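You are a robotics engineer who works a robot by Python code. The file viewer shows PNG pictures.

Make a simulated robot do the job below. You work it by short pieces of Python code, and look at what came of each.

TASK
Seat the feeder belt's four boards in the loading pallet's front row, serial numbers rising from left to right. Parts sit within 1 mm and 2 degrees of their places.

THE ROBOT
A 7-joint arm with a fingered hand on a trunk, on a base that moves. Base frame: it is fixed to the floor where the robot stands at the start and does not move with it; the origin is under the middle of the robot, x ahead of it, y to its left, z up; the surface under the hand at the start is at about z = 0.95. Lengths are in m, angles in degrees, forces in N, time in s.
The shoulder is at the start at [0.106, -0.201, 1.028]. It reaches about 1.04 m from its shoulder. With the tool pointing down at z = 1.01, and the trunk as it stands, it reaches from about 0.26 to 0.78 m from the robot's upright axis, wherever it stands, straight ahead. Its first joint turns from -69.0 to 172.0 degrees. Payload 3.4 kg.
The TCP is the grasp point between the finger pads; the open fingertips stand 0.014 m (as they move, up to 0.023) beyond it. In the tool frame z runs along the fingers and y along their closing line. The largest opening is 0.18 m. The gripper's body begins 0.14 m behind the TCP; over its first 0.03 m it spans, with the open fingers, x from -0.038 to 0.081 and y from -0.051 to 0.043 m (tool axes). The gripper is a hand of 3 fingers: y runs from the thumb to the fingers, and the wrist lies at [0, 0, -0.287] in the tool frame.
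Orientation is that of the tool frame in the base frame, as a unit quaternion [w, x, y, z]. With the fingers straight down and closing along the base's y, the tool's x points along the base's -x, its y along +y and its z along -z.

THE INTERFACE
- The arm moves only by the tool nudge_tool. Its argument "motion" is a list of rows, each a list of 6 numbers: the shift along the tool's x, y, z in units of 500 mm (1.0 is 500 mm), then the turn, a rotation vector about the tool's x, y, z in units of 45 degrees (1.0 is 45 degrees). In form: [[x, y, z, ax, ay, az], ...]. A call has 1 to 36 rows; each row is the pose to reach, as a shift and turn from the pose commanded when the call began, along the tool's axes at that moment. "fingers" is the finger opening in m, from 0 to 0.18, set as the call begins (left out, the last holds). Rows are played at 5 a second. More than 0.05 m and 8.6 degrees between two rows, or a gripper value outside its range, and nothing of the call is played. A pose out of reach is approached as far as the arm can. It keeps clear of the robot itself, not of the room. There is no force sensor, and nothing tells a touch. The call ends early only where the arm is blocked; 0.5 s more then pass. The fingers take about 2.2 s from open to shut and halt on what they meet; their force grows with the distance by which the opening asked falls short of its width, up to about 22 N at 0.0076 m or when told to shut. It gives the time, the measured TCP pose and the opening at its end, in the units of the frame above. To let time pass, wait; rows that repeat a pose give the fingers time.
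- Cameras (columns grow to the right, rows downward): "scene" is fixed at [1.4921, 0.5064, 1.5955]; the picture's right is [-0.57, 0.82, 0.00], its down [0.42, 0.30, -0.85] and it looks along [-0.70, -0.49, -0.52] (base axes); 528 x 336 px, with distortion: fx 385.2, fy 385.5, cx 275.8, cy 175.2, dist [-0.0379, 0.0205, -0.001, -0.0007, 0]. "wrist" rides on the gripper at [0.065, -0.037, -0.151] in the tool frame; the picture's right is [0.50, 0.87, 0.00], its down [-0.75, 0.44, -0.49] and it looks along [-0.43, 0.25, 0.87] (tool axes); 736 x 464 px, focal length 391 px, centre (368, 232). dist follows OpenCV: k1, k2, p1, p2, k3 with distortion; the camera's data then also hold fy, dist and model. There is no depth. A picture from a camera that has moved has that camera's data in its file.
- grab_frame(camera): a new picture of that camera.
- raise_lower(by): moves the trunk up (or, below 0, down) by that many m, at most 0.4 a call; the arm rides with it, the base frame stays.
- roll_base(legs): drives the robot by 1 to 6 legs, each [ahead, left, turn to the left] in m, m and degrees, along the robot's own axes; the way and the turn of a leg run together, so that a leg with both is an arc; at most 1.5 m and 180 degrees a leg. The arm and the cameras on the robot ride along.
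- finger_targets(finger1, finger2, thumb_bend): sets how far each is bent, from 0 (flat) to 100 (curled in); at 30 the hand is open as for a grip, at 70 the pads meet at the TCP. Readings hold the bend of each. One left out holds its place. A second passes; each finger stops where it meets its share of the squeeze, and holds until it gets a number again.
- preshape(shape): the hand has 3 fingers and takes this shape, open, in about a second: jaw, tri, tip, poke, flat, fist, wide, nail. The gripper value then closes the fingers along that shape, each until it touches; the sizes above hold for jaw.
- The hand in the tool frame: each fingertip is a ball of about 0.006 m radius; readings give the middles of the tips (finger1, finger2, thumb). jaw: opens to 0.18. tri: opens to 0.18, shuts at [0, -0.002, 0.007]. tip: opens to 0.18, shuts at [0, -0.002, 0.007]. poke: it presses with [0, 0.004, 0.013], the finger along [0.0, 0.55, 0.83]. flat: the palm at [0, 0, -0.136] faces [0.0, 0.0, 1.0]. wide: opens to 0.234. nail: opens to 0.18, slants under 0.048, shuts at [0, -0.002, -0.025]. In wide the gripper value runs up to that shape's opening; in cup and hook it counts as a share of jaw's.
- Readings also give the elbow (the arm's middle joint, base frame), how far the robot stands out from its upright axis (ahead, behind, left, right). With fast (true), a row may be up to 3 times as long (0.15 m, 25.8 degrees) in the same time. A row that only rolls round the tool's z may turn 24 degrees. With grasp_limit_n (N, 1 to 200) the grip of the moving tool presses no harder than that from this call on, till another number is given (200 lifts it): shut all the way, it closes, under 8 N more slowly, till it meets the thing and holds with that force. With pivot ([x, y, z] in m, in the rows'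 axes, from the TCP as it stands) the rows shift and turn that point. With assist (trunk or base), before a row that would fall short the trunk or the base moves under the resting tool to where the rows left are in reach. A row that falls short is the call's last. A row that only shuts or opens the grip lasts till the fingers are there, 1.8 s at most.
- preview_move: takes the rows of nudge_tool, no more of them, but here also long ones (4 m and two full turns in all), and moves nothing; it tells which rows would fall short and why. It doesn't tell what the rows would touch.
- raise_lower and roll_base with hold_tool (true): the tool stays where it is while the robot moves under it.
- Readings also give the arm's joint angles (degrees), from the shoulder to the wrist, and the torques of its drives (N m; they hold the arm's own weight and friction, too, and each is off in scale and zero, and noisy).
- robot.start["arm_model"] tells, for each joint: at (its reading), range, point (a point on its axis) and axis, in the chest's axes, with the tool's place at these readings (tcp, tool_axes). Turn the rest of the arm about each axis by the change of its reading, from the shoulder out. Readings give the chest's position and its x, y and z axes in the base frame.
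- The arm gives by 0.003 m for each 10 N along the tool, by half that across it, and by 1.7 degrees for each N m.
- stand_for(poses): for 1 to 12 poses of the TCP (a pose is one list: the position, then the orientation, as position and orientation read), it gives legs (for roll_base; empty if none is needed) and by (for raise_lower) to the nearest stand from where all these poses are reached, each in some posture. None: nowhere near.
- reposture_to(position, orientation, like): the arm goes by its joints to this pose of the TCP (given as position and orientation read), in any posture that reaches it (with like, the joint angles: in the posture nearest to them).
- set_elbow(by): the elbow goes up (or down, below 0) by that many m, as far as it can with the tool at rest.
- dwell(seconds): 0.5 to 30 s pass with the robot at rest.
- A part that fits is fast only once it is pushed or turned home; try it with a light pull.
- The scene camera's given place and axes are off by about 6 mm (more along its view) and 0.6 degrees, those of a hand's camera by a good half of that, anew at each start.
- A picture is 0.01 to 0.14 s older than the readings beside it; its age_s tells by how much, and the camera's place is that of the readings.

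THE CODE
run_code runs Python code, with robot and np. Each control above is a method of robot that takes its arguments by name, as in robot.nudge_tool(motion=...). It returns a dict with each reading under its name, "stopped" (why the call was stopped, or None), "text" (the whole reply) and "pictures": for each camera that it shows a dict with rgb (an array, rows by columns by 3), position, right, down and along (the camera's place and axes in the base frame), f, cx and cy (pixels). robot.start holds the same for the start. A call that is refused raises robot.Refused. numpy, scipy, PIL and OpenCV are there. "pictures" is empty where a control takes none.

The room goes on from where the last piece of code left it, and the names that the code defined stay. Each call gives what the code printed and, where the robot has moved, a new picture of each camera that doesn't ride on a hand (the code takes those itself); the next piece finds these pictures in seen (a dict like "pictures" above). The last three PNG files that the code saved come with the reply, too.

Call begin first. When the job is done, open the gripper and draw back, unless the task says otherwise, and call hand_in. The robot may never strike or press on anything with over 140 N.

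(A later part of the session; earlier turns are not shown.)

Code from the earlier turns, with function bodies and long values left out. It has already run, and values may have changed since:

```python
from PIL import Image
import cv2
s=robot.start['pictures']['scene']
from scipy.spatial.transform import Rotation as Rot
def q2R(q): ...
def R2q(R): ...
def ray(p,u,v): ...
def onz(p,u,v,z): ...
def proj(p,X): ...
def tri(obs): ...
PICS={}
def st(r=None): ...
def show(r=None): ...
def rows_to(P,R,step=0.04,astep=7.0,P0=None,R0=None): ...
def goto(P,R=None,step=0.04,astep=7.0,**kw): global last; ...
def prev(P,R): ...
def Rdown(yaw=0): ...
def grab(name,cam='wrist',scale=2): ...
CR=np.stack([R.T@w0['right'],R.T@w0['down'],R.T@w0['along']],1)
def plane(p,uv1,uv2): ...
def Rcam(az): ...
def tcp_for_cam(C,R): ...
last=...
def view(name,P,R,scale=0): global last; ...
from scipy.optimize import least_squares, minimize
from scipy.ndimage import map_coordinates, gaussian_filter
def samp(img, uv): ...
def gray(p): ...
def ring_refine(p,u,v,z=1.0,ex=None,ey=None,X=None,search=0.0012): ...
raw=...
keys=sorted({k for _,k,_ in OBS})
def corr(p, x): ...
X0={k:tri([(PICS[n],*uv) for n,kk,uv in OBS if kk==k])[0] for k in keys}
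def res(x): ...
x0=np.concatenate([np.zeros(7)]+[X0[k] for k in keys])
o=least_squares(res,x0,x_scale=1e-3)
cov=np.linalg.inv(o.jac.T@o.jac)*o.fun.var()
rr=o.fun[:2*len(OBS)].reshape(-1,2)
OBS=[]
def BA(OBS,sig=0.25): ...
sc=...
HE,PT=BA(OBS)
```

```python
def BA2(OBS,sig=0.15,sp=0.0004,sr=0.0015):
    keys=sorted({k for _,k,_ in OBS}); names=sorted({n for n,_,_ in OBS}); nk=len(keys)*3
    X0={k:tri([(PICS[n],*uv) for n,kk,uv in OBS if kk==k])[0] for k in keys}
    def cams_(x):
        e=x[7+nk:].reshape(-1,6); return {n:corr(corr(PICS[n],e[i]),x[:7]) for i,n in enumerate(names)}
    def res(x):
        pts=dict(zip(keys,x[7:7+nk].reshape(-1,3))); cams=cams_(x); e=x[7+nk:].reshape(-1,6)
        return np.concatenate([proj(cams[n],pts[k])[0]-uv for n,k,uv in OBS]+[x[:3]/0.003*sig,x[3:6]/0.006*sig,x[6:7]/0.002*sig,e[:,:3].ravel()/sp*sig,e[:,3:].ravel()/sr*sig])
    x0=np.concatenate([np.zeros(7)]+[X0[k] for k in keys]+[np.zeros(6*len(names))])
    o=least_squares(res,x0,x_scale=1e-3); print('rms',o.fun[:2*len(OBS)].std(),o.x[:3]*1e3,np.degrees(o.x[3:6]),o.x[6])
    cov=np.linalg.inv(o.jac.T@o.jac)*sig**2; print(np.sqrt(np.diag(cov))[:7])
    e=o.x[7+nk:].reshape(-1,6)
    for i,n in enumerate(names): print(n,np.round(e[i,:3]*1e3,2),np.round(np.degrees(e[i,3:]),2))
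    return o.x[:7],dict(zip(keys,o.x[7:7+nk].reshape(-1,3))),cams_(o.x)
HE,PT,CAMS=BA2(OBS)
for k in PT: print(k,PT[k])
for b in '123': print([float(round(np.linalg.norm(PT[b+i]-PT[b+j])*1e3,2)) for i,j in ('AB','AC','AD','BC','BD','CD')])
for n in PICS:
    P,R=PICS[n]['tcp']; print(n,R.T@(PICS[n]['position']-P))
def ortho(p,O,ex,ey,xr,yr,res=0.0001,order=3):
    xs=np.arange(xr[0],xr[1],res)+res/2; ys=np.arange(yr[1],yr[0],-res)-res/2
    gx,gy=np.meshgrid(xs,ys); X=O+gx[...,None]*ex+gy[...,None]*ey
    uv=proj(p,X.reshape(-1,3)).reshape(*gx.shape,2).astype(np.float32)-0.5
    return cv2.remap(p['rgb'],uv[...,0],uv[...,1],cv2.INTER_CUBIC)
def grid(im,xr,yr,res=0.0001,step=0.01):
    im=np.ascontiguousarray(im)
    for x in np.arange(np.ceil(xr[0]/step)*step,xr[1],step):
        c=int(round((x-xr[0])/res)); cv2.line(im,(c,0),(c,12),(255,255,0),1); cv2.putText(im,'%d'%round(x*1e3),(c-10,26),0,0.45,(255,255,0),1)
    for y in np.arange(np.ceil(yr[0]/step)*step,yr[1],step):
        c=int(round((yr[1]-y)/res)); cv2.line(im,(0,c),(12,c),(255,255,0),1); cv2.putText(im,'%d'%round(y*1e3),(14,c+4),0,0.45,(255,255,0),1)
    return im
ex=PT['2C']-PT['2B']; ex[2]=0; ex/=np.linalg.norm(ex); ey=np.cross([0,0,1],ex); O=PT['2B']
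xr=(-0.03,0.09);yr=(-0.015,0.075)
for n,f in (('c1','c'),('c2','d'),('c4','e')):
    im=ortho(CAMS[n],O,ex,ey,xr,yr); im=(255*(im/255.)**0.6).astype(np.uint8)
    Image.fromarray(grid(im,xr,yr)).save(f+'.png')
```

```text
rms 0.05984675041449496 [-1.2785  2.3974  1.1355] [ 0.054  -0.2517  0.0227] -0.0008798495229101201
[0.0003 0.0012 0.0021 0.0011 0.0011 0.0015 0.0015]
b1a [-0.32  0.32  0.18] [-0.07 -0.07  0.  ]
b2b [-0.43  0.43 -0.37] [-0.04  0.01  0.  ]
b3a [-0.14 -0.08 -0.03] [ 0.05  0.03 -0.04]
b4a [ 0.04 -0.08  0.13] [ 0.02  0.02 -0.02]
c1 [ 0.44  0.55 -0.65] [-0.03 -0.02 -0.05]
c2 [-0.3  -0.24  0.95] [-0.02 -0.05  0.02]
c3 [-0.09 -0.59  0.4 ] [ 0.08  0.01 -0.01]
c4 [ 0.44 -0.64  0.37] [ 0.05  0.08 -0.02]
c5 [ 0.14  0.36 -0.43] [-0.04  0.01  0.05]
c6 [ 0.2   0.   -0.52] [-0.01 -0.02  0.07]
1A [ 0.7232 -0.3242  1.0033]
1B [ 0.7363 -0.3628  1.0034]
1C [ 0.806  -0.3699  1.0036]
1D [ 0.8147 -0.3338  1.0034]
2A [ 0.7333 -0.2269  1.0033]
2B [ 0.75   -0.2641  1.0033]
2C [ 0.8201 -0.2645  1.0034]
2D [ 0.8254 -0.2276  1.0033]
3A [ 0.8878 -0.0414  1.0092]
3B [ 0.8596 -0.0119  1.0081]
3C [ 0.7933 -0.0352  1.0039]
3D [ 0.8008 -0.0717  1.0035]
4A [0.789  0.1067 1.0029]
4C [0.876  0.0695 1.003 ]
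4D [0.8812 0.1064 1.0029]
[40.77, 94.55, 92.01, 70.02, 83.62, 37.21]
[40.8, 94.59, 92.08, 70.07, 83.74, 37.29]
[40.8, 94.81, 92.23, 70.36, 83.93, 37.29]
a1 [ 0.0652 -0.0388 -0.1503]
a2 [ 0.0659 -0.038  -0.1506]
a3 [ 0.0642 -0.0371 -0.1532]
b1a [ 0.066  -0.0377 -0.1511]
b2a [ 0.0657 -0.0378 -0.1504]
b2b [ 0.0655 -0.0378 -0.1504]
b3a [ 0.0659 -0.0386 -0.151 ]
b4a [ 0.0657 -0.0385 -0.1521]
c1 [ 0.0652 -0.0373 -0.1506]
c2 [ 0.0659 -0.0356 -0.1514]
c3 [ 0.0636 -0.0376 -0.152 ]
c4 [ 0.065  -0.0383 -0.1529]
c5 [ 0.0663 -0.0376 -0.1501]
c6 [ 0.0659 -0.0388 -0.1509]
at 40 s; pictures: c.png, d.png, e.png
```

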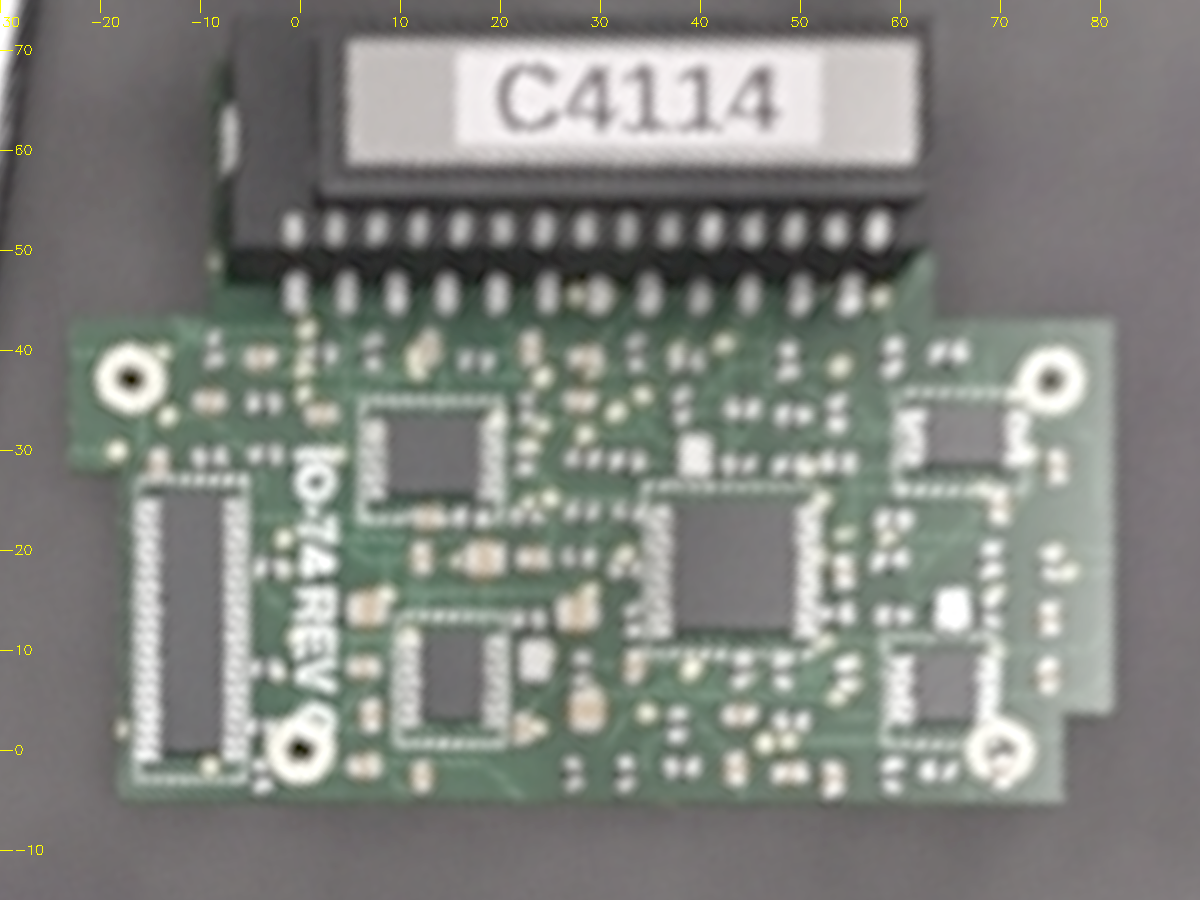

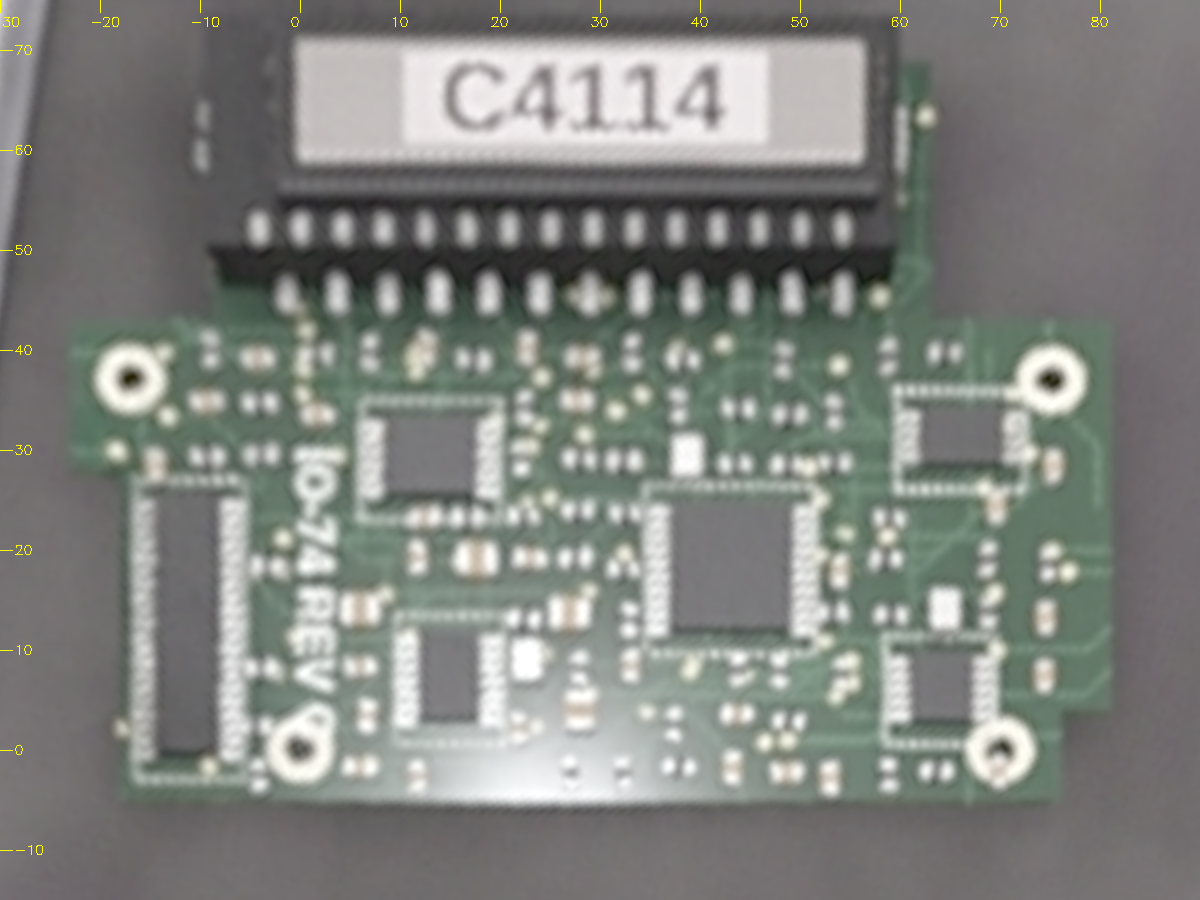

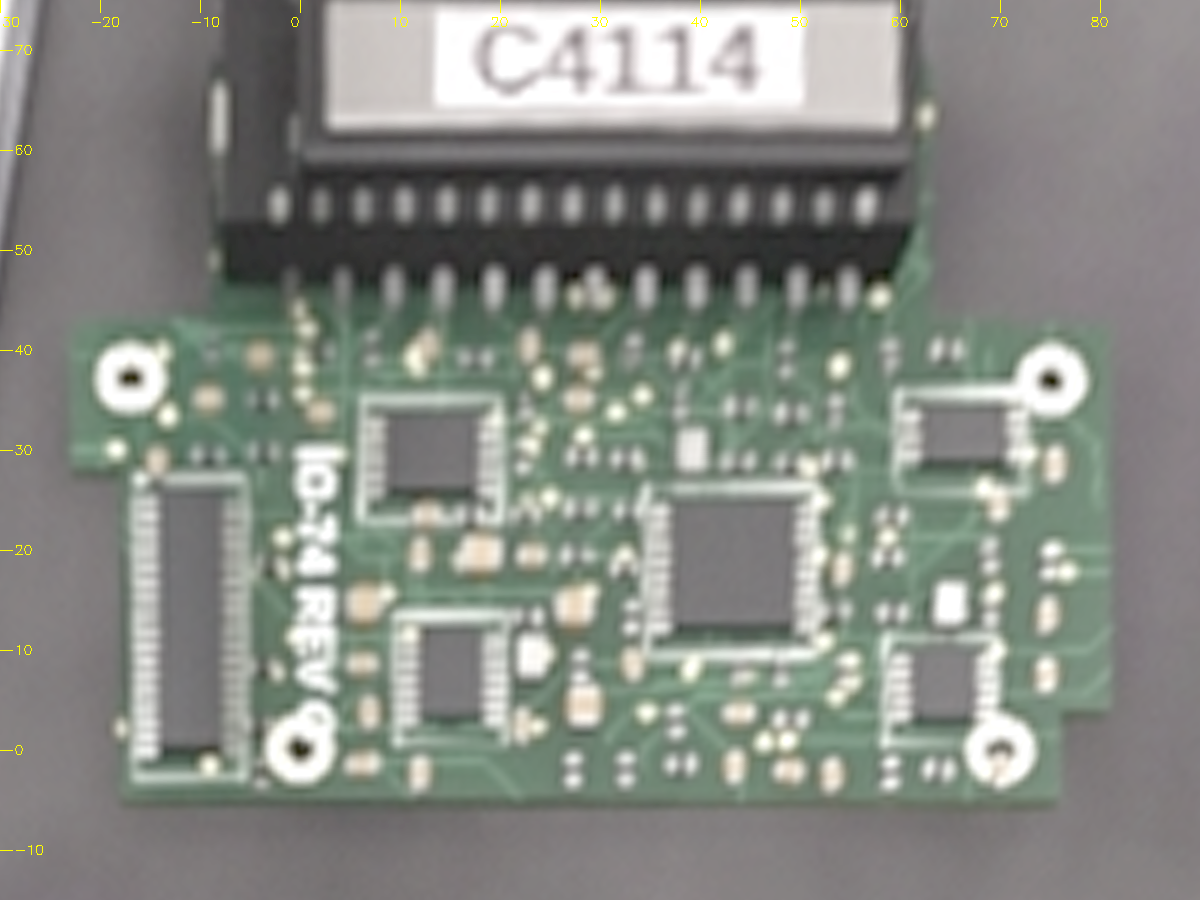

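```python
def o2px(n,c,r): return proj(CAMS[n],O+ex*(xr[0]+c*1e-4)+ey*(yr[1]-r*1e-4))[0]
def tb(d):
    X,e=tri([(CAMS[n],*o2px(n,*cr)) for n,cr in d.items()]); X=X-O; return np.round(np.array([X@ex,X@ey,X[2]])*1e3,1),np.abs(e).max()
print('plate LL',tb({'c1':(347,164),'c2':(295,164),'c4':(325,130)}))
print('plate LR',tb({'c1':(919,164),'c2':(865,164),'c4':(900,130)}))
print('plate UL',tb({'c1':(347,38),'c2':(295,38),'c4':(325,2)}))
print('pin1',tb({'c1':(293,229),'c2':(259,228),'c4':(279,205)}))
print('pinN',tb({'c1':(877,229),'c2':(842,228),'c4':(865,205)}))
print('base top LL',tb({'c1':(232,248),'c2':(208,246),'c4':(222,222)}))
print('upper LL',tb({'c1':(320,197),'c2':(277,197),'c4':(300,168)}))
# board 1 from the outer side
ex1=PT['1C']-PT['1B']; ex1[2]=0; ex1/=np.linalg.norm(ex1); ey1=np.cross([0,0,1],ex1)
ims=[]
for n,(O_,e1,e2) in (('b2b',(PT['1B'],ex1,ey1)),('b3a',(O,ex,ey)),('c3',(PT['1B'],ex1,ey1))):
    im=ortho(CAMS[n],O_,e1,e2,xr,(0.035,0.08)); im=(255*(im/255.)**0.45).astype(np.uint8); ims.append(grid(im,xr,(0.035,0.08)))
    c=CAMS[n]['position']-O_; print(n,c@e1,c@e2,c[2])
Image.fromarray(np.vstack(ims)).save('c.png')
im=(255*(PICS['c2']['rgb'][275:380,60:210]/255.)**0.5).astype(np.uint8)
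Image.fromarray(im).resize((150*8,105*8),Image.BICUBIC).save('d.png')
```

```text
plate LL (array([ 1.8, 51.1, 13.5]), np.float64(0.2))
plate LR (array([55.4, 50.9, 13.9]), np.float64(0.3))
plate UL (array([ 1.8, 63. , 13.6]), np.float64(0.1))
pin1 (array([-2.4, 47.4,  9.2]), np.float64(0.1))
pinN (array([53.5, 47.2,  9.4]), np.float64(0.1))
base top LL (array([-7.8, 46.6,  7.6]), np.float64(0.4))
upper LL (array([-0.3, 49.2, 11.3]), np.float64(0.2))
b2b -0.07138327310362919 0.15429629151169186 0.21503989300774462
b3a -0.094250157899717 0.21666687605585241 0.23018936411394875
c3 0.07447015675879105 0.10178487957213105 0.22658231427257158
at 40 s; pictures: c.png, d.png
```

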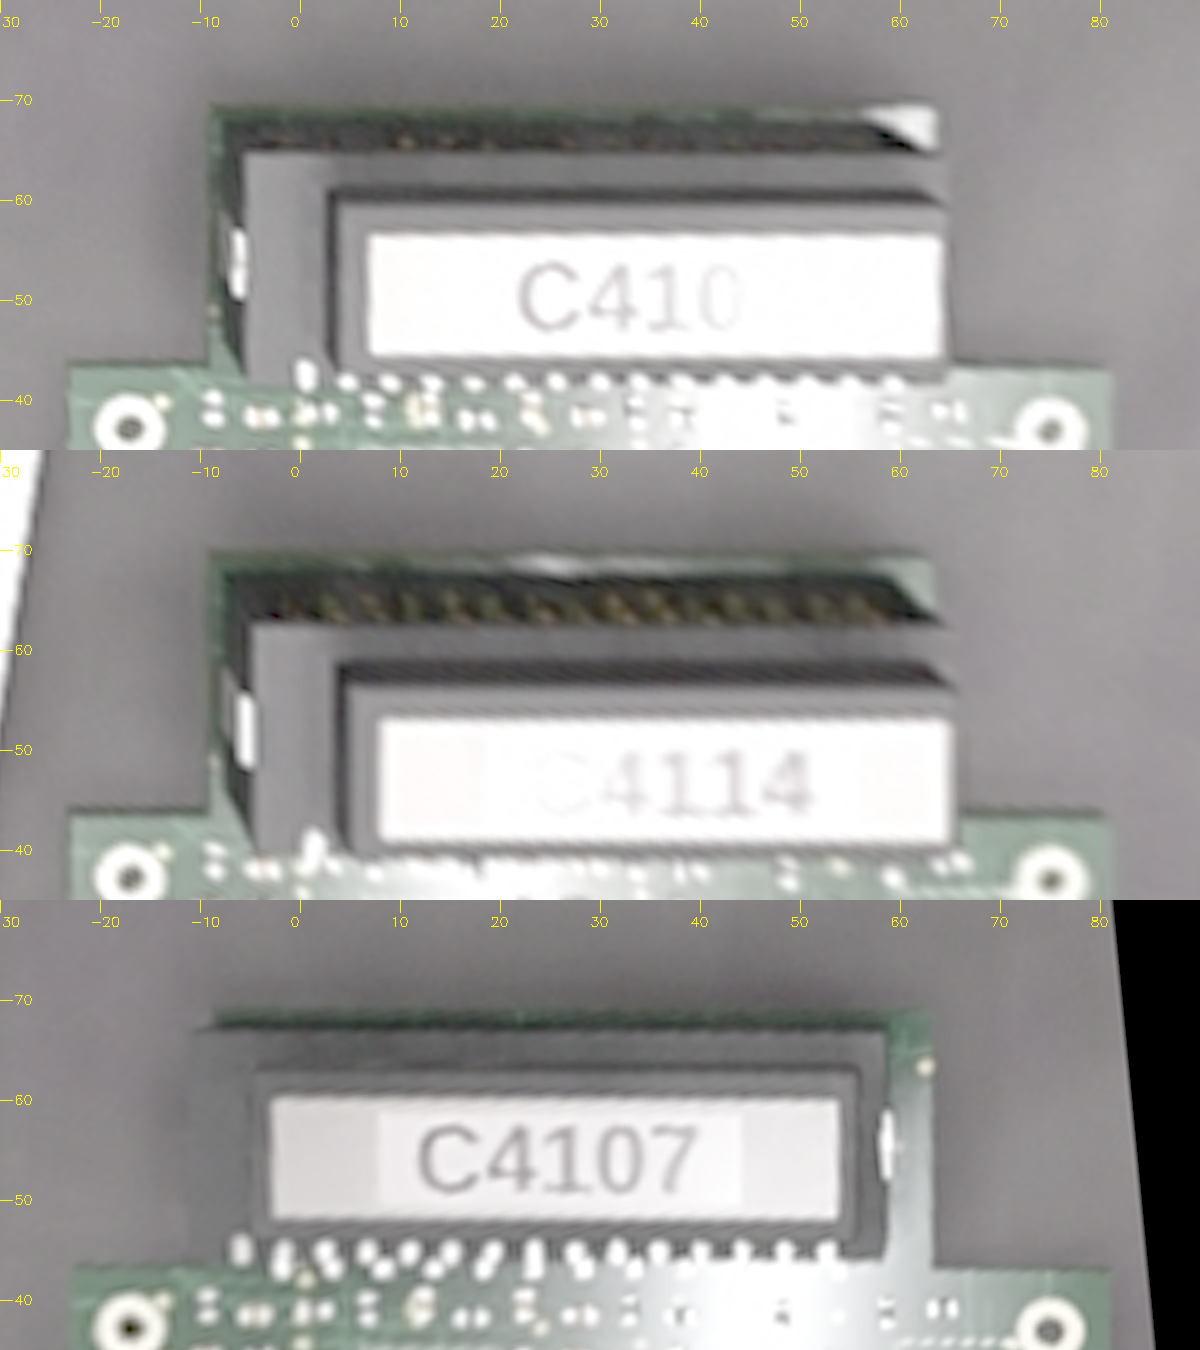

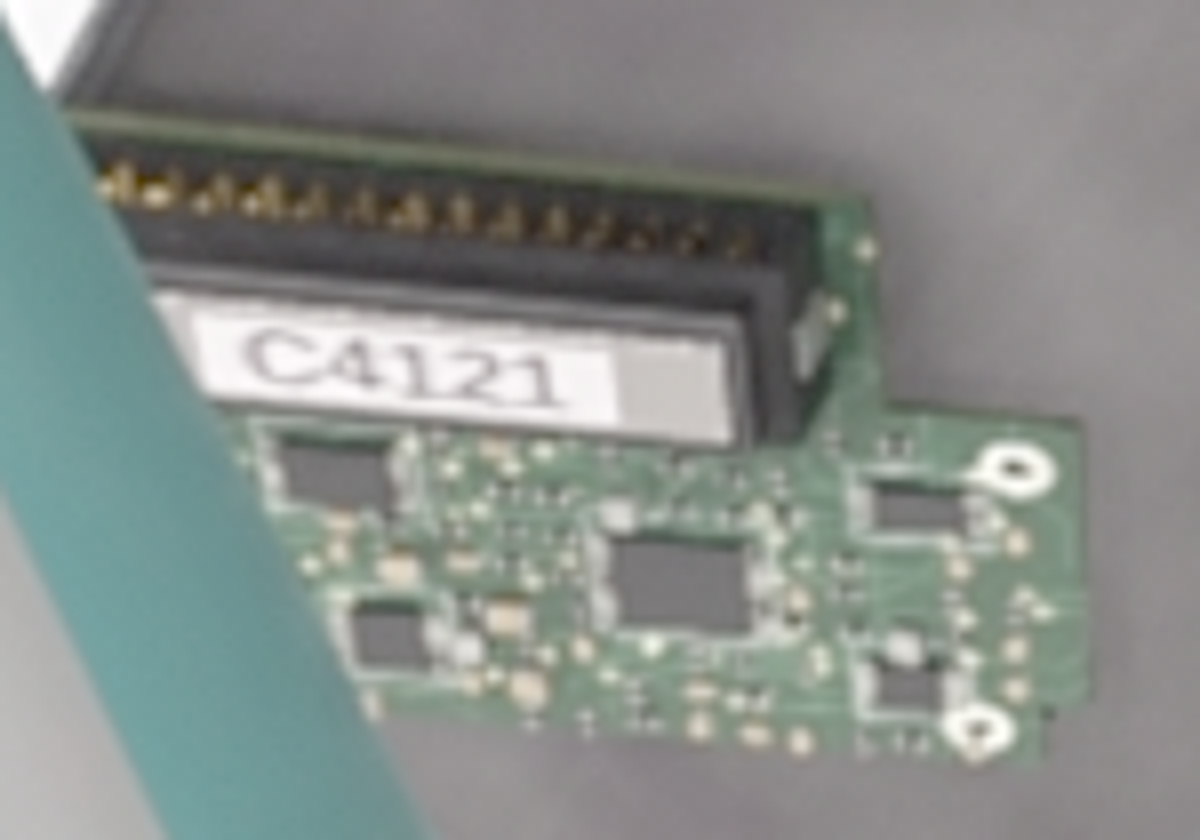

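```python
Z=[[0,0,0,0,0,0]]
def fing(w,n=1,**kw):
    global last
    last=robot.nudge_tool(motion=Z*n,fingers=w,**kw); return last
ims=[];ims2=[]
for sh,w in (('jaw',0.035),('jaw',0.021),('tip',0.021),('nail',0.021)):
    if last['shape']!=sh: last=robot.preshape(shape=sh)
    fing(w,3); last=robot.dwell(seconds=1.0)
    print(sh,w,last['opening'],last['bend'],last['fingertips'])
    p=grab('h_%s_%g'%(sh,w),scale=0); ims.append(p['rgb'])
    sc=robot.grab_frame(camera='scene')['pictures']['scene']; u,v=proj(sc,st()[0])[0].astype(int)
    ims2.append(np.array(Image.fromarray(sc['rgb'][v-60:v+20,u-30:u+30]).resize((360,480),Image.BICUBIC)))
Image.fromarray(np.vstack([np.hstack(ims[:2]),np.hstack(ims[2:])])).save('c.png')
Image.fromarray(np.hstack(ims2)).save('d.png')
```

```text
jaw 0.035 0.0347 [62.0, 62.0, 63.0] [[0.0219, 0.0122, 0.0066], [-0.021, 0.0124, 0.0075], [0.0001, -0.0235, 0.0069]]
jaw 0.021 0.0206 [65.0, 66.0, 65.0] [[0.0152, 0.0095, 0.0068], [-0.0141, 0.0081, 0.0068], [-0.0001, -0.0155, 0.0068]]
tip 0.021 0.0206 [65.0, 65.0, 65.0] [[0.0142, 0.0088, 0.0063], [-0.0156, 0.0094, 0.0072], [0.0006, -0.0173, 0.0068]]
nail 0.021 0.0207 [71.0, 71.0, 48.0] [[0.0143, 0.0079, -0.0245], [-0.0139, 0.0083, -0.025], [0.0001, -0.0172, -0.0248]]
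at 57 s; pictures: scene, c.png, d.png
```

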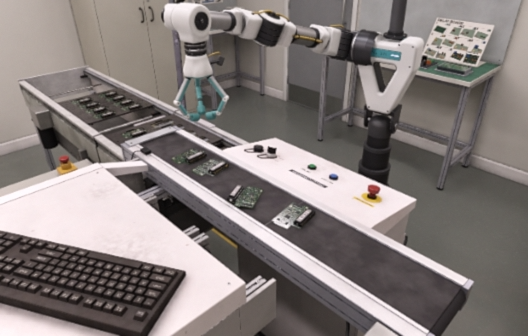

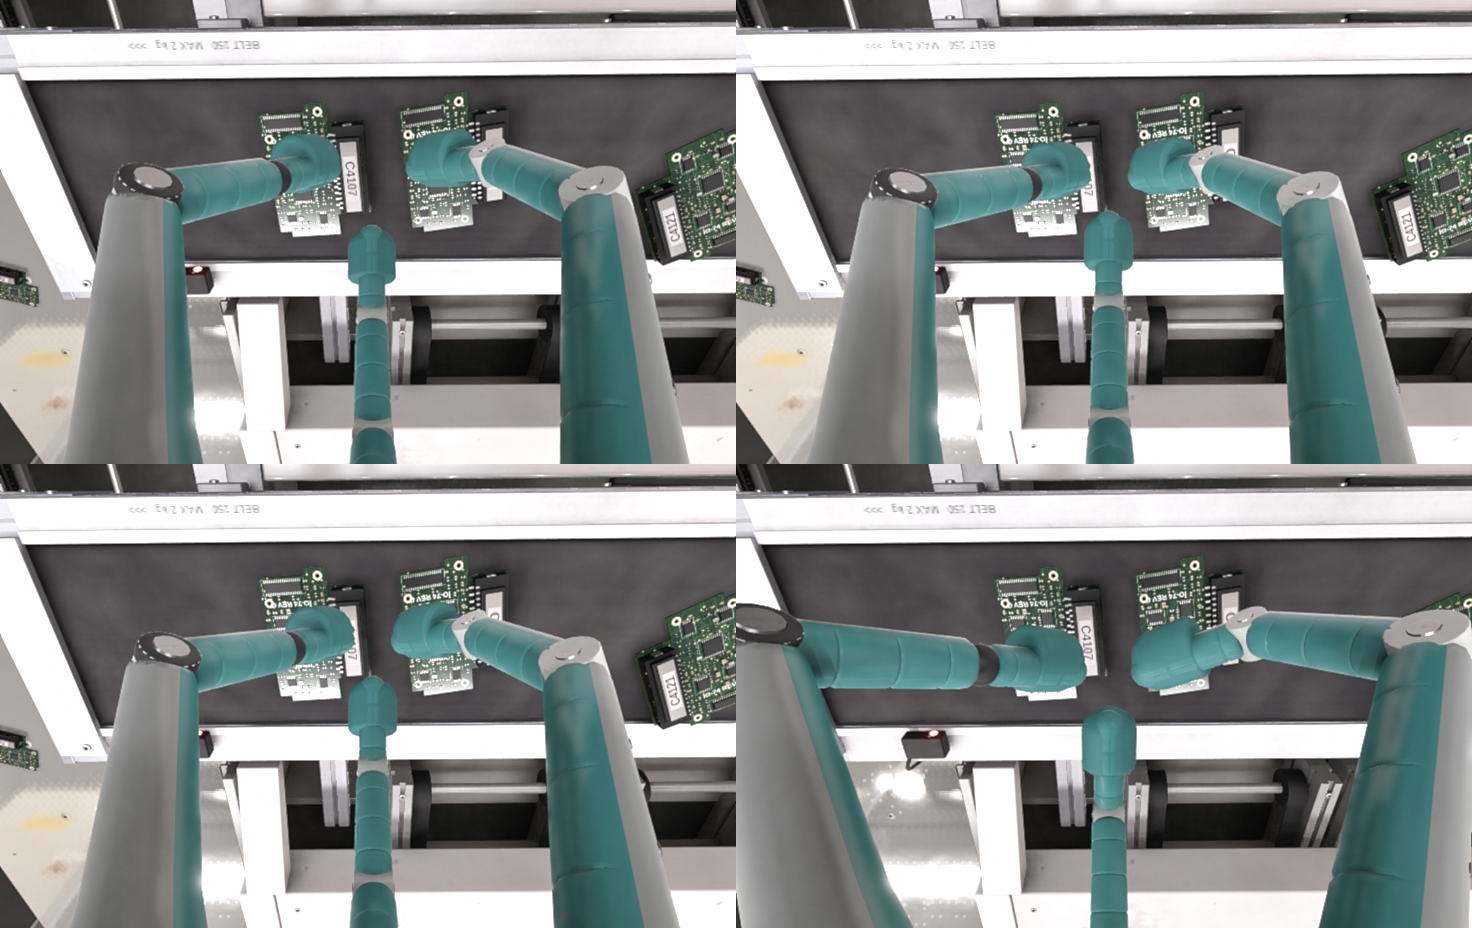

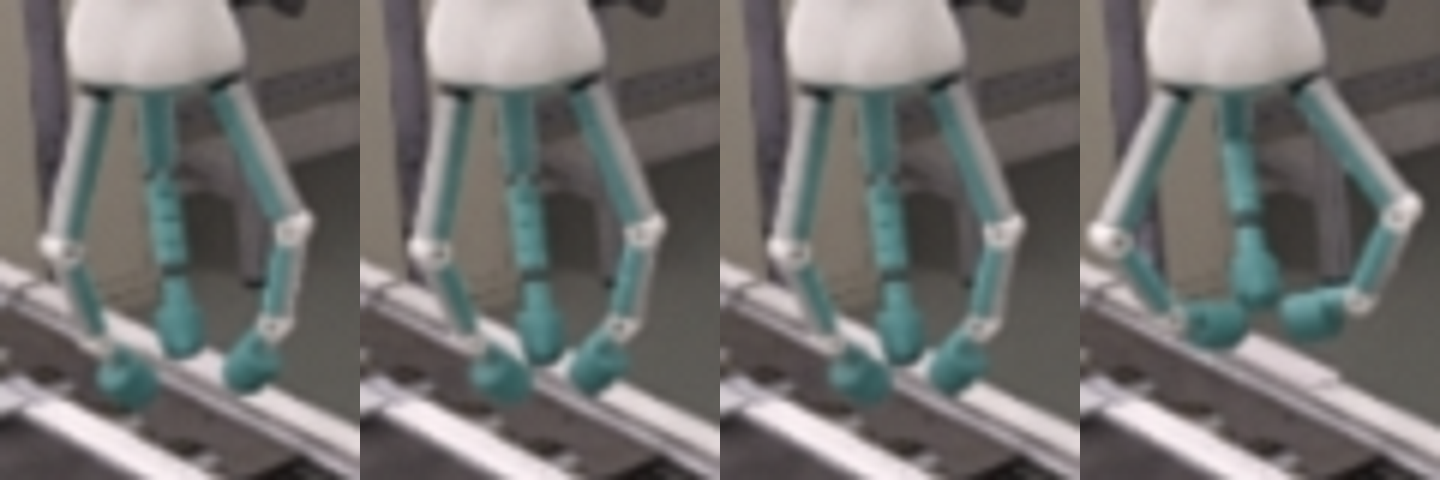

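```python
last=robot.preshape(shape='wide'); fing(0.234,1)
def gc(name,scale=0):
    p=grab(name,scale=scale); q=corr(p,HE); PICS[name+'_c']=q; return q
goto([0.66,-0.36,1.17],Rdown(50)); 
view('f1',[0.45,-0.42,1.15],Rdown(140),2)
print(last['text'])
```

```text
f1 t 65.3 pos [0.4499, -0.4198, 1.149] q [0.005, 0.94, -0.342, 0.001] open 0.2329 stop None 
  J [128.8, 73.3, -105.1, 93.7, -79.0, 109.5, -29.3] elbow [0.1481, -0.5572, 1.3176] base [-0.0036, 0.0024, 0.1] trunk [-0.347, 0.195]
t: 65.3
position: [0.4499, -0.4198, 1.149]
orientation: [0.005, 0.94, -0.342, 0.001]
opening: 0.2329
shape: wide
bend: [11.0, 11.0, 31.0]
fingertips: [[0.1062, 0.0618, -0.011], [-0.1071, 0.0624, -0.0103], [-0.0008, -0.125, -0.009]]
joint angles: [128.8, 73.3, -105.1, 93.7, -79.0, 109.5, -29.3]
joint torques: [13.95, -11.78, 8.93, -1.33, 0.65, -0.18, 0.04]
elbow: [0.1481, -0.5572, 1.3176]
trunk travel left (down, up): [-0.347, 0.195]
robot x, y, heading: [-0.0036, 0.0024, 0.1]
stands out: [0.55, 0.256, 0.239, 0.637]
chest position: [0.0142, -0.0074, 1.2406]
chest axes: [[0.9992, 0.0002, -0.0403], [0.0001, 1.0, 0.006], [0.0403, -0.006, 0.9992]]
at 65 s; pictures: scene, f1.png
```

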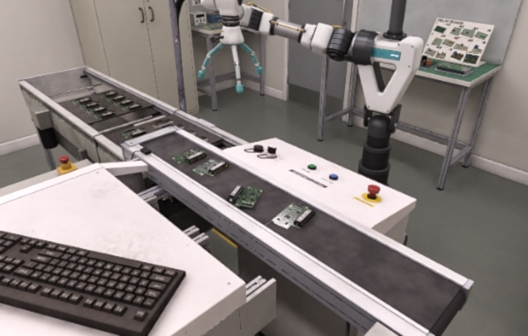

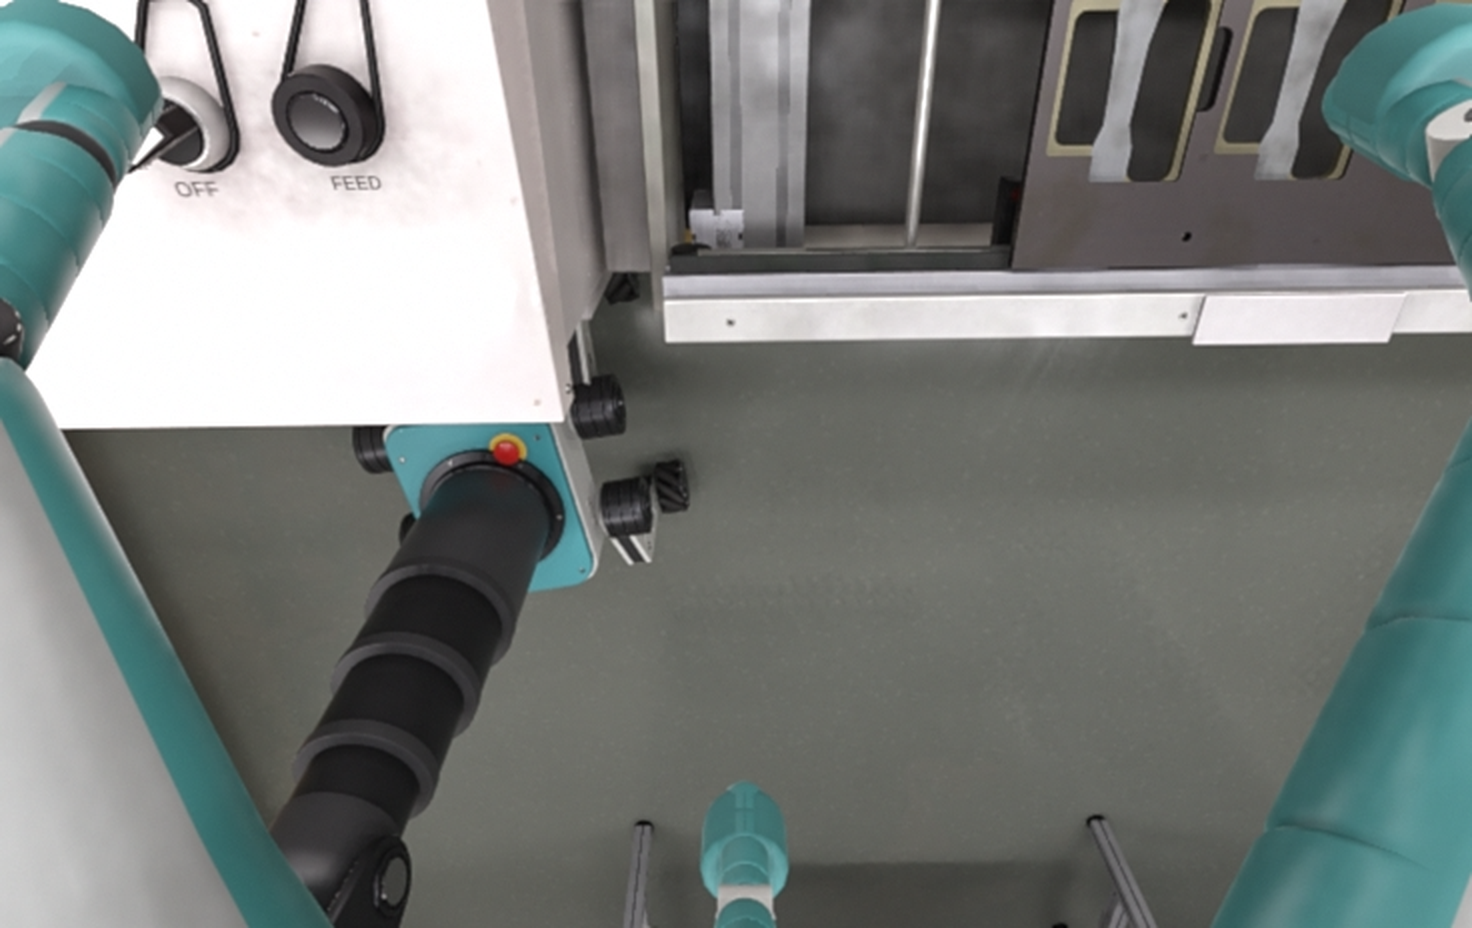

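```python
f1=corr(PICS['f1'],HE)
nn=np.array([np.cos(np.radians(9.5)),-np.sin(np.radians(9.5)),0]); uu=np.array([np.sin(np.radians(9.5)),np.cos(np.radians(9.5)),0])
for n,(u,v,z) in dict(fw=(622,287,0.05),rw=(672,486,0.05),cabcorner=(607,272,0.0),cabcorner2=(607,272,0.1),panel=(560,423,0.935),panel2=(62,429,0.935),rail=(667,341,0.86),rail2=(1390,342,0.86),tl=(643,823,0),tr=(1095,820,0)).items():
    X=onz(f1,u/2,v/2,z); print(n,X,'n',round(X@nn,3),'u',round(X@uu,3))
Image.fromarray((255*(PICS['f1']['rgb'][100:300,230:380]/255.)**0.6).astype(np.uint8)).resize((150*6,200*6),Image.BICUBIC).save('c.png')
def pose(P,R): return list(P)+R2q(R)
for nm,ps in dict(b12=[pose([0.77,-0.305,1.017],Rdown(-6)),pose([0.775,-0.205,1.017],Rdown(0))],b3=[pose([0.855,-0.075,1.02],Rdown(200))],b4=[pose([0.835,0.12,1.017],Rdown(0))],
                  n1=[pose([0.46,-0.62,0.835],Rdown(-10))],n4=[pose([0.41,-0.91,0.835],Rdown(-10))]).items():
    print(nm,robot.stand_for(poses=ps)['text'])
```

```text
fw [ 0.1829 -0.1858  0.05  ] n 0.211 u -0.153
rw [-0.2013 -0.1843  0.05  ] n -0.168 u -0.215
cabcorner [ 0.1988 -0.1576  0.    ] n 0.222 u -0.123
cabcorner2 [ 0.2235 -0.1785  0.1   ] n 0.25 u -0.139
panel [ 0.3572 -0.3085  0.935 ] n 0.403 u -0.245
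panel2 [ 0.4001 -0.0521  0.935 ] n 0.403 u 0.015
rail [ 0.3649 -0.3618  0.86  ] n 0.42 u -0.297
rail2 [ 0.2876 -0.7865  0.86  ] n 0.413 u -0.728
tl [-1.2088  0.118   0.    ] n -1.212 u -0.083
tr [-1.4093 -1.0321  0.    ] n -1.22 u -1.251
b12 legs: [[0.075, 0.0, 0.0], [0.0, 0.0, 30.0]]
by: 0.0
b3 legs: [[0.075, 0.0, 0.0], [0.0, 0.0, 60.0]]
by: 0.0
b4 legs: [[0.075, 0.0, 0.0], [0.0, 0.0, 60.0]]
by: 0.0
n1 legs: []
by: -0.1
n4 legs: [[0.075, -0.225, 0.0]]
by: 0.0
at 65 s; pictures: scene, c.png
```

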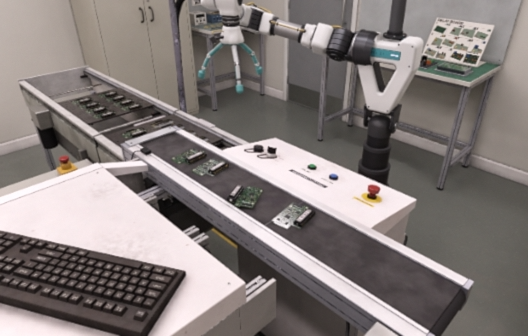

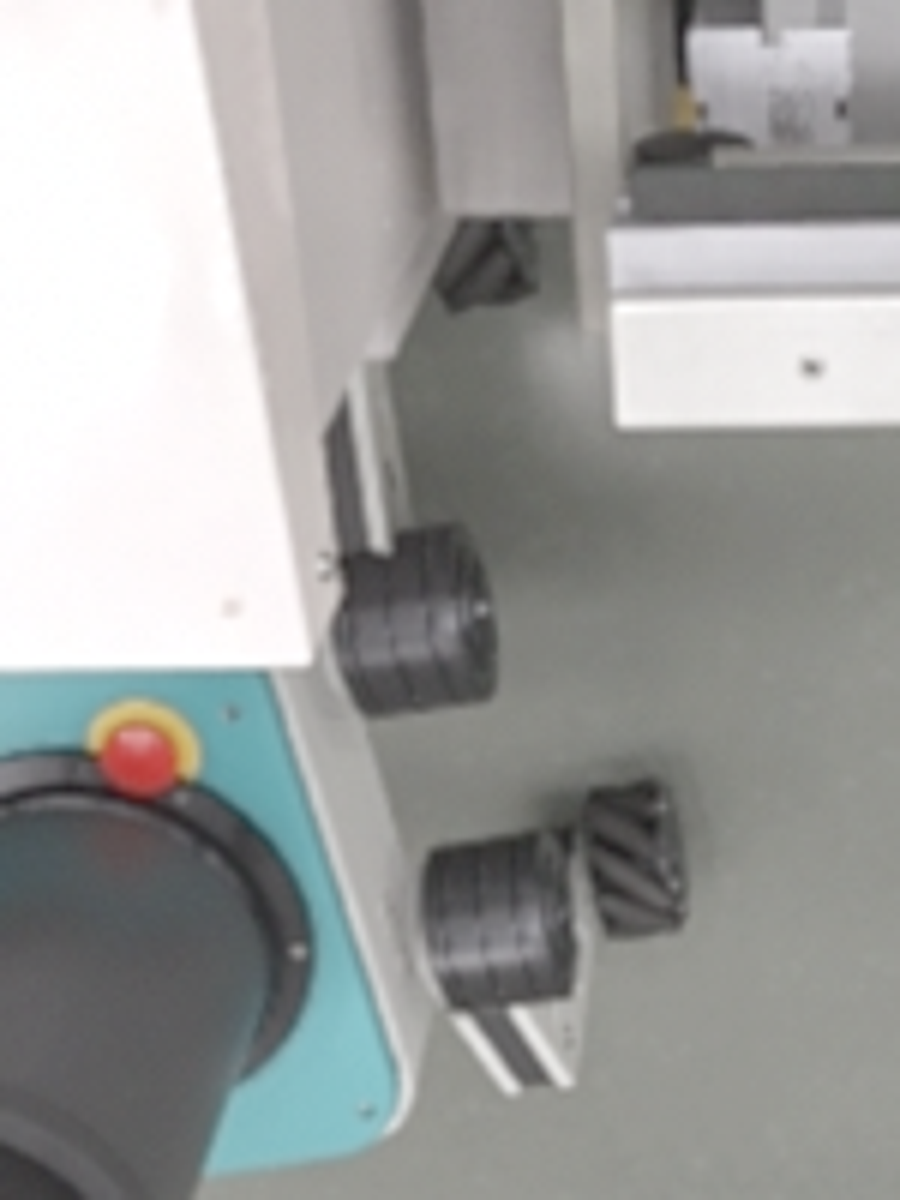

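```python
def Rlook(al,dn_hint):
    al=np.array(al,float); al/=np.linalg.norm(al); dn=np.array(dn_hint,float); dn-=al*(dn@al); dn/=np.linalg.norm(dn)
    return np.stack([np.cross(dn,al),dn,al],1)@CR.T
goto([0.58,-0.33,1.25],Rdown(40)); 
for al,dh in (([-0.2,-0.9,-0.1],[0,0,1]),([-0.1,-0.9,-0.2],[0,0,1]),([0,-0.9,-0.3],[0,0,1]),([0.1,-0.9,-0.2],[0.7,0,1]),([0.0,-0.9,-0.2],[1,0,0.3])):
    R=Rlook(al,dh); print(R[:,2]); prev([0.55,-0.45,1.3],R)
```

```text
[-0.1746 -0.7926 -0.5844]
would fall short: row 5, 6, 7 (row 5: joint 6, 7 at its end (1 is at the shoulder); short by 0.015 m and 21.0 degrees; another posture of the arm reaches the last pose; with assist the robot looks for a place from which the rows are in reach)
fingertips at the last pose, as now bent (base frame): [[0.662, -0.431, 1.258], [0.535, -0.513, 1.407], [0.452, -0.385, 1.255]]
[-0.0805 -0.7386 -0.6694]
would fall short: row 5, 6, 7 (row 5: joint 6, 7 at its end (1 is at the shoulder); short by 0.013 m and 16.0 degrees; another posture of the arm reaches the last pose; with assist the robot looks for a place from which the rows are in reach)
fingertips at the last pose, as now bent (base frame): [[0.66, -0.415, 1.262], [0.54, -0.525, 1.4], [0.446, -0.391, 1.26]]
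[ 0.0015 -0.6692 -0.7432]
would fall short: row 5, 6, 7 (row 5: joint 6, 7 at its end (1 is at the shoulder); short by 0.008 m and 10.0 degrees; another posture of the arm reaches the last pose; with assist the robot looks for a place from which the rows are in reach)
fingertips at the last pose, as now bent (base frame): [[0.655, -0.399, 1.268], [0.549, -0.536, 1.391], [0.44, -0.399, 1.265]]
[-0.196  -0.7885 -0.5831]
would fall short: row 6 (row 6: joint 6, 7 at its end (1 is at the shoulder); short by 0.021 m and 21.0 degrees; another posture of the arm reaches the last pose; with assist the robot looks for a place from which the rows are in reach)
fingertips at the last pose, as now bent (base frame): [[0.602, -0.385, 1.211], [0.621, -0.514, 1.38], [0.428, -0.431, 1.33]]
[-0.4731 -0.8187 -0.3255]
would fall short: row 4, 5 (row 4: joint 3, 6 at its end (1 is at the shoulder); short by 0.004 m and 3.0 degrees; another posture of the arm reaches the last pose; with assist the robot looks for a place from which the rows are in reach)
fingertips at the last pose, as now bent (base frame): [[0.533, -0.388, 1.196], [0.657, -0.509, 1.321], [0.47, -0.433, 1.397]]
at 69 s; pictures: scene
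```

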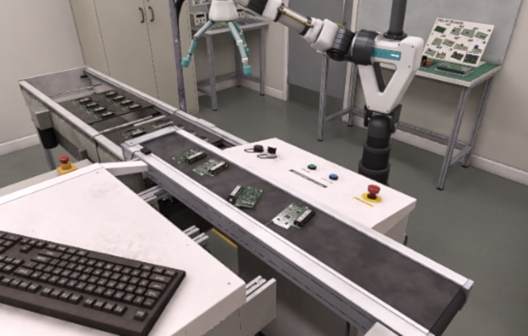

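```python
found=None
for al in ([0.0,-0.9,-0.1],[0.15,-0.9,-0.1],[0.3,-0.9,-0.1]):
  for dh in ([0,0,-1],[1,0,-1],[1,0,0],[-1,0,-1],[1,0,1]):
    R=Rlook(al,dh); t=robot.preview_move(motion=rows_to([0.56,-0.52,1.3],R,0.15,25))['text']
    print(al,dh,R[:,2],t[:60])
    if 'every row' in t and found is None: found=R
if found is not None: view('g1',[0.56,-0.52,1.3],found,2)
```

```text
[0.0, -0.9, -0.1] [0, 0, -1] [-0.0015 -0.919   0.3944] would fall short: row 4, 5 (row 4: joint 3, 6 at its end (1 
[0.0, -0.9, -0.1] [1, 0, -1] [-0.3511 -0.9028  0.2486] would fall short: row 4, 5 (row 4: joint 3, 6 at its end (1 
[0.0, -0.9, -0.1] [1, 0, 0] [-0.4934 -0.8643 -0.0976] would fall short: row 4, 5 (row 4: joint 3, 6 at its end (1 
[0.0, -0.9, -0.1] [-1, 0, -1] [ 0.3489 -0.903   0.2507] would fall short: row 6 (row 6: joint 3, 6 at its end (1 is 
[0.0, -0.9, -0.1] [1, 0, 1] [-0.3489 -0.826  -0.4429] would fall short: row 6 (row 6: joint 3, 6, 7 at its end (1 
[0.15, -0.9, -0.1] [0, 0, -1] [ 0.1495 -0.9062  0.3957] would fall short: row 4, 5 (row 4: joint 3, 6 at its end (1 
[0.15, -0.9, -0.1] [1, 0, -1] [-0.1987 -0.9479  0.2492] would fall short: row 4, 5 (row 4: joint 3, 6 at its end (1 
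[0.15, -0.9, -0.1] [1, 0, 0] [-0.3447 -0.9329 -0.1052] would fall short: row 5 (row 5: joint 3, 6 at its end (1 is 
[0.15, -0.9, -0.1] [-1, 0, -1] [ 0.4872 -0.8345  0.2575] would fall short: row 6 (row 6: joint 3, 6 at its end (1 is 
[0.15, -0.9, -0.1] [1, 0, 1] [-0.2029 -0.8712 -0.4471] would fall short: row 6 (row 6: joint 6, 7 at its end (1 is 
[0.3, -0.9, -0.1] [0, 0, -1] [ 0.2885 -0.8702  0.3995] would fall short: row 5 (row 5: joint 3, 6 at its end (1 is 
[0.3, -0.9, -0.1] [1, 0, -1] [-0.0447 -0.9654  0.257 ] would fall short: row 5 (row 5: joint 3, 6 at its end (1 is 
[0.3, -0.9, -0.1] [1, 0, 0] [-0.1949 -0.9747 -0.1098] would fall short: row 5 (row 5: joint 3, 6 at its end (1 is 
[0.3, -0.9, -0.1] [-1, 0, -1] [ 0.6021 -0.7513  0.2704] would fall short: row 6 (row 6: joint 3, 5 at its end (1 is 
[0.3, -0.9, -0.1] [1, 0, 1] [-0.055  -0.89   -0.4528] every row is in reach
fingertips at the last pose, as now be
g1 t 73.3 pos [0.5583, -0.5179, 1.3006] q [0.287, 0.499, 0.695, -0.431] open 0.2329 stop None 
  J [142.1, 39.0, -132.7, 80.0, -113.0, 116.1, 172.6] elbow [0.2516, -0.4266, 1.4679] base [-0.0036, 0.0024, 0.1] trunk [-0.347, 0.195]
at 73 s; pictures: scene, g1.png
```

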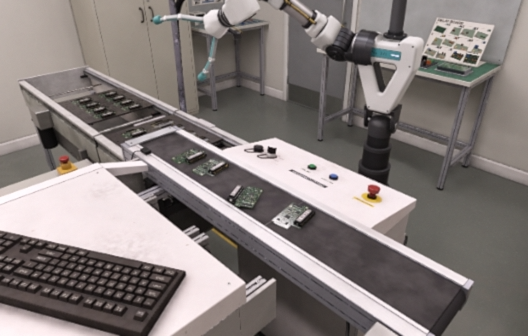

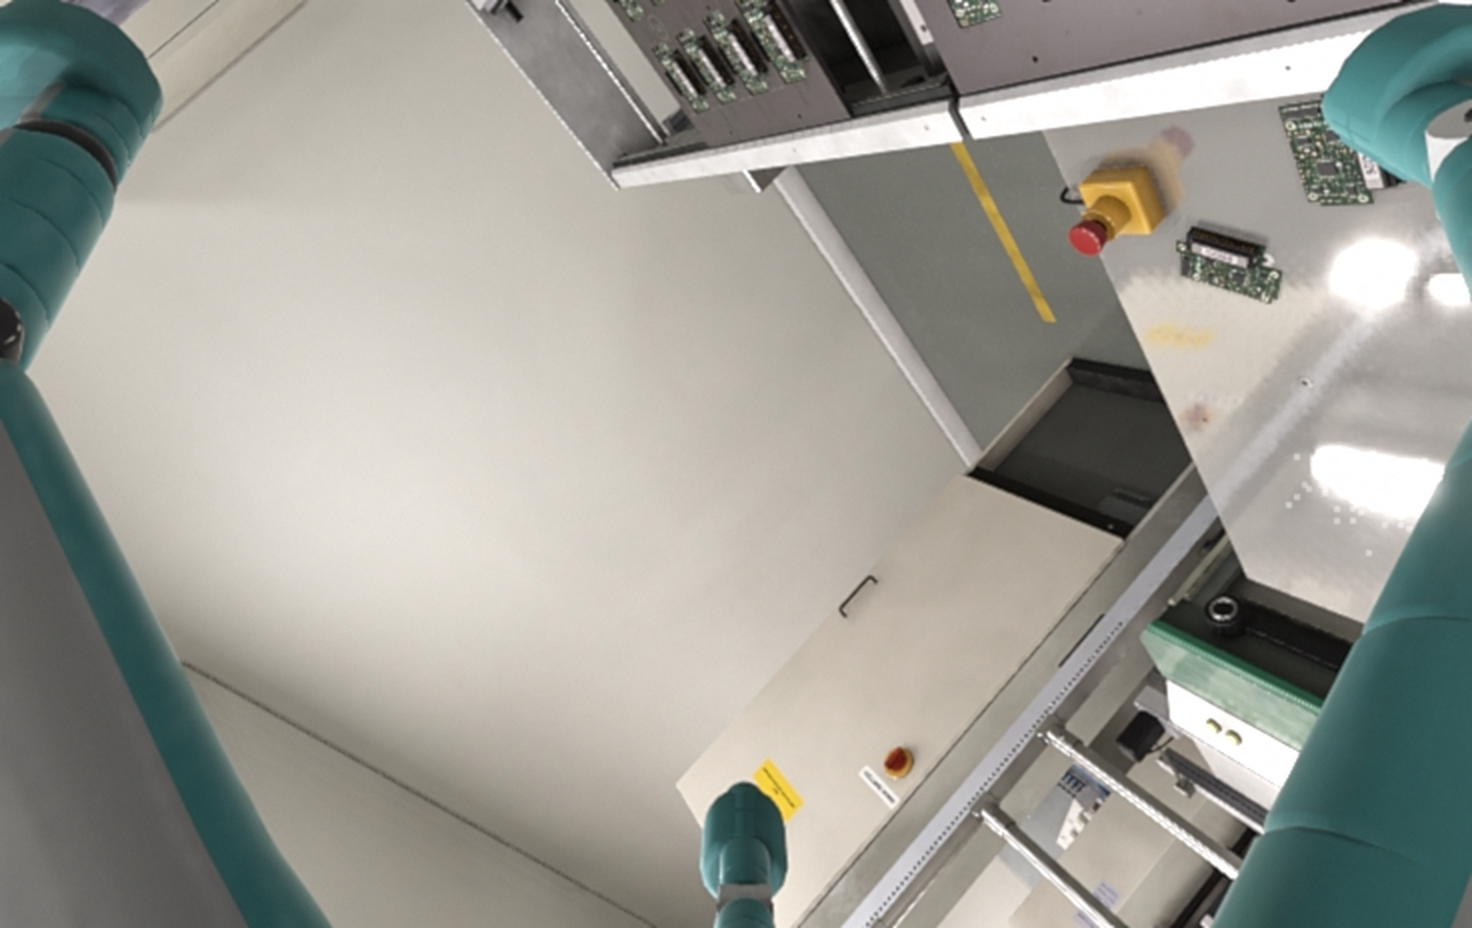

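```python
R=st()[1]
for P in ([0.36,-0.56,1.32],[0.40,-0.58,1.32],[0.44,-0.58,1.32]):
    t=robot.preview_move(motion=rows_to(P,R,0.15,25))['text']; print(t[:150])
last=robot.preshape(shape='flat'); print(last['fingertips']); grab('g2')
```

```text
would fall short: row 1, 2 (row 1: joint 6, 7 at its end (1 is at the shoulder); short by 0.091 m and 0.0 degrees; another posture of the arm reaches 
would fall short: row 1, 2 (row 1: joint 6, 7 at its end (1 is at the shoulder); short by 0.065 m and 0.0 degrees; another posture of the arm reaches 
would fall short: row 1 (row 1: joint 3, 6, 7 at its end (1 is at the shoulder); short by 0.023 m and 0.0 degrees; another posture of the arm reaches 
[[0.0013, 0.0084, 0.0208], [-0.0078, 0.0025, 0.0222], [-0.0002, 0.0766, -0.017]]
at 74 s; pictures: scene, g2.png
```

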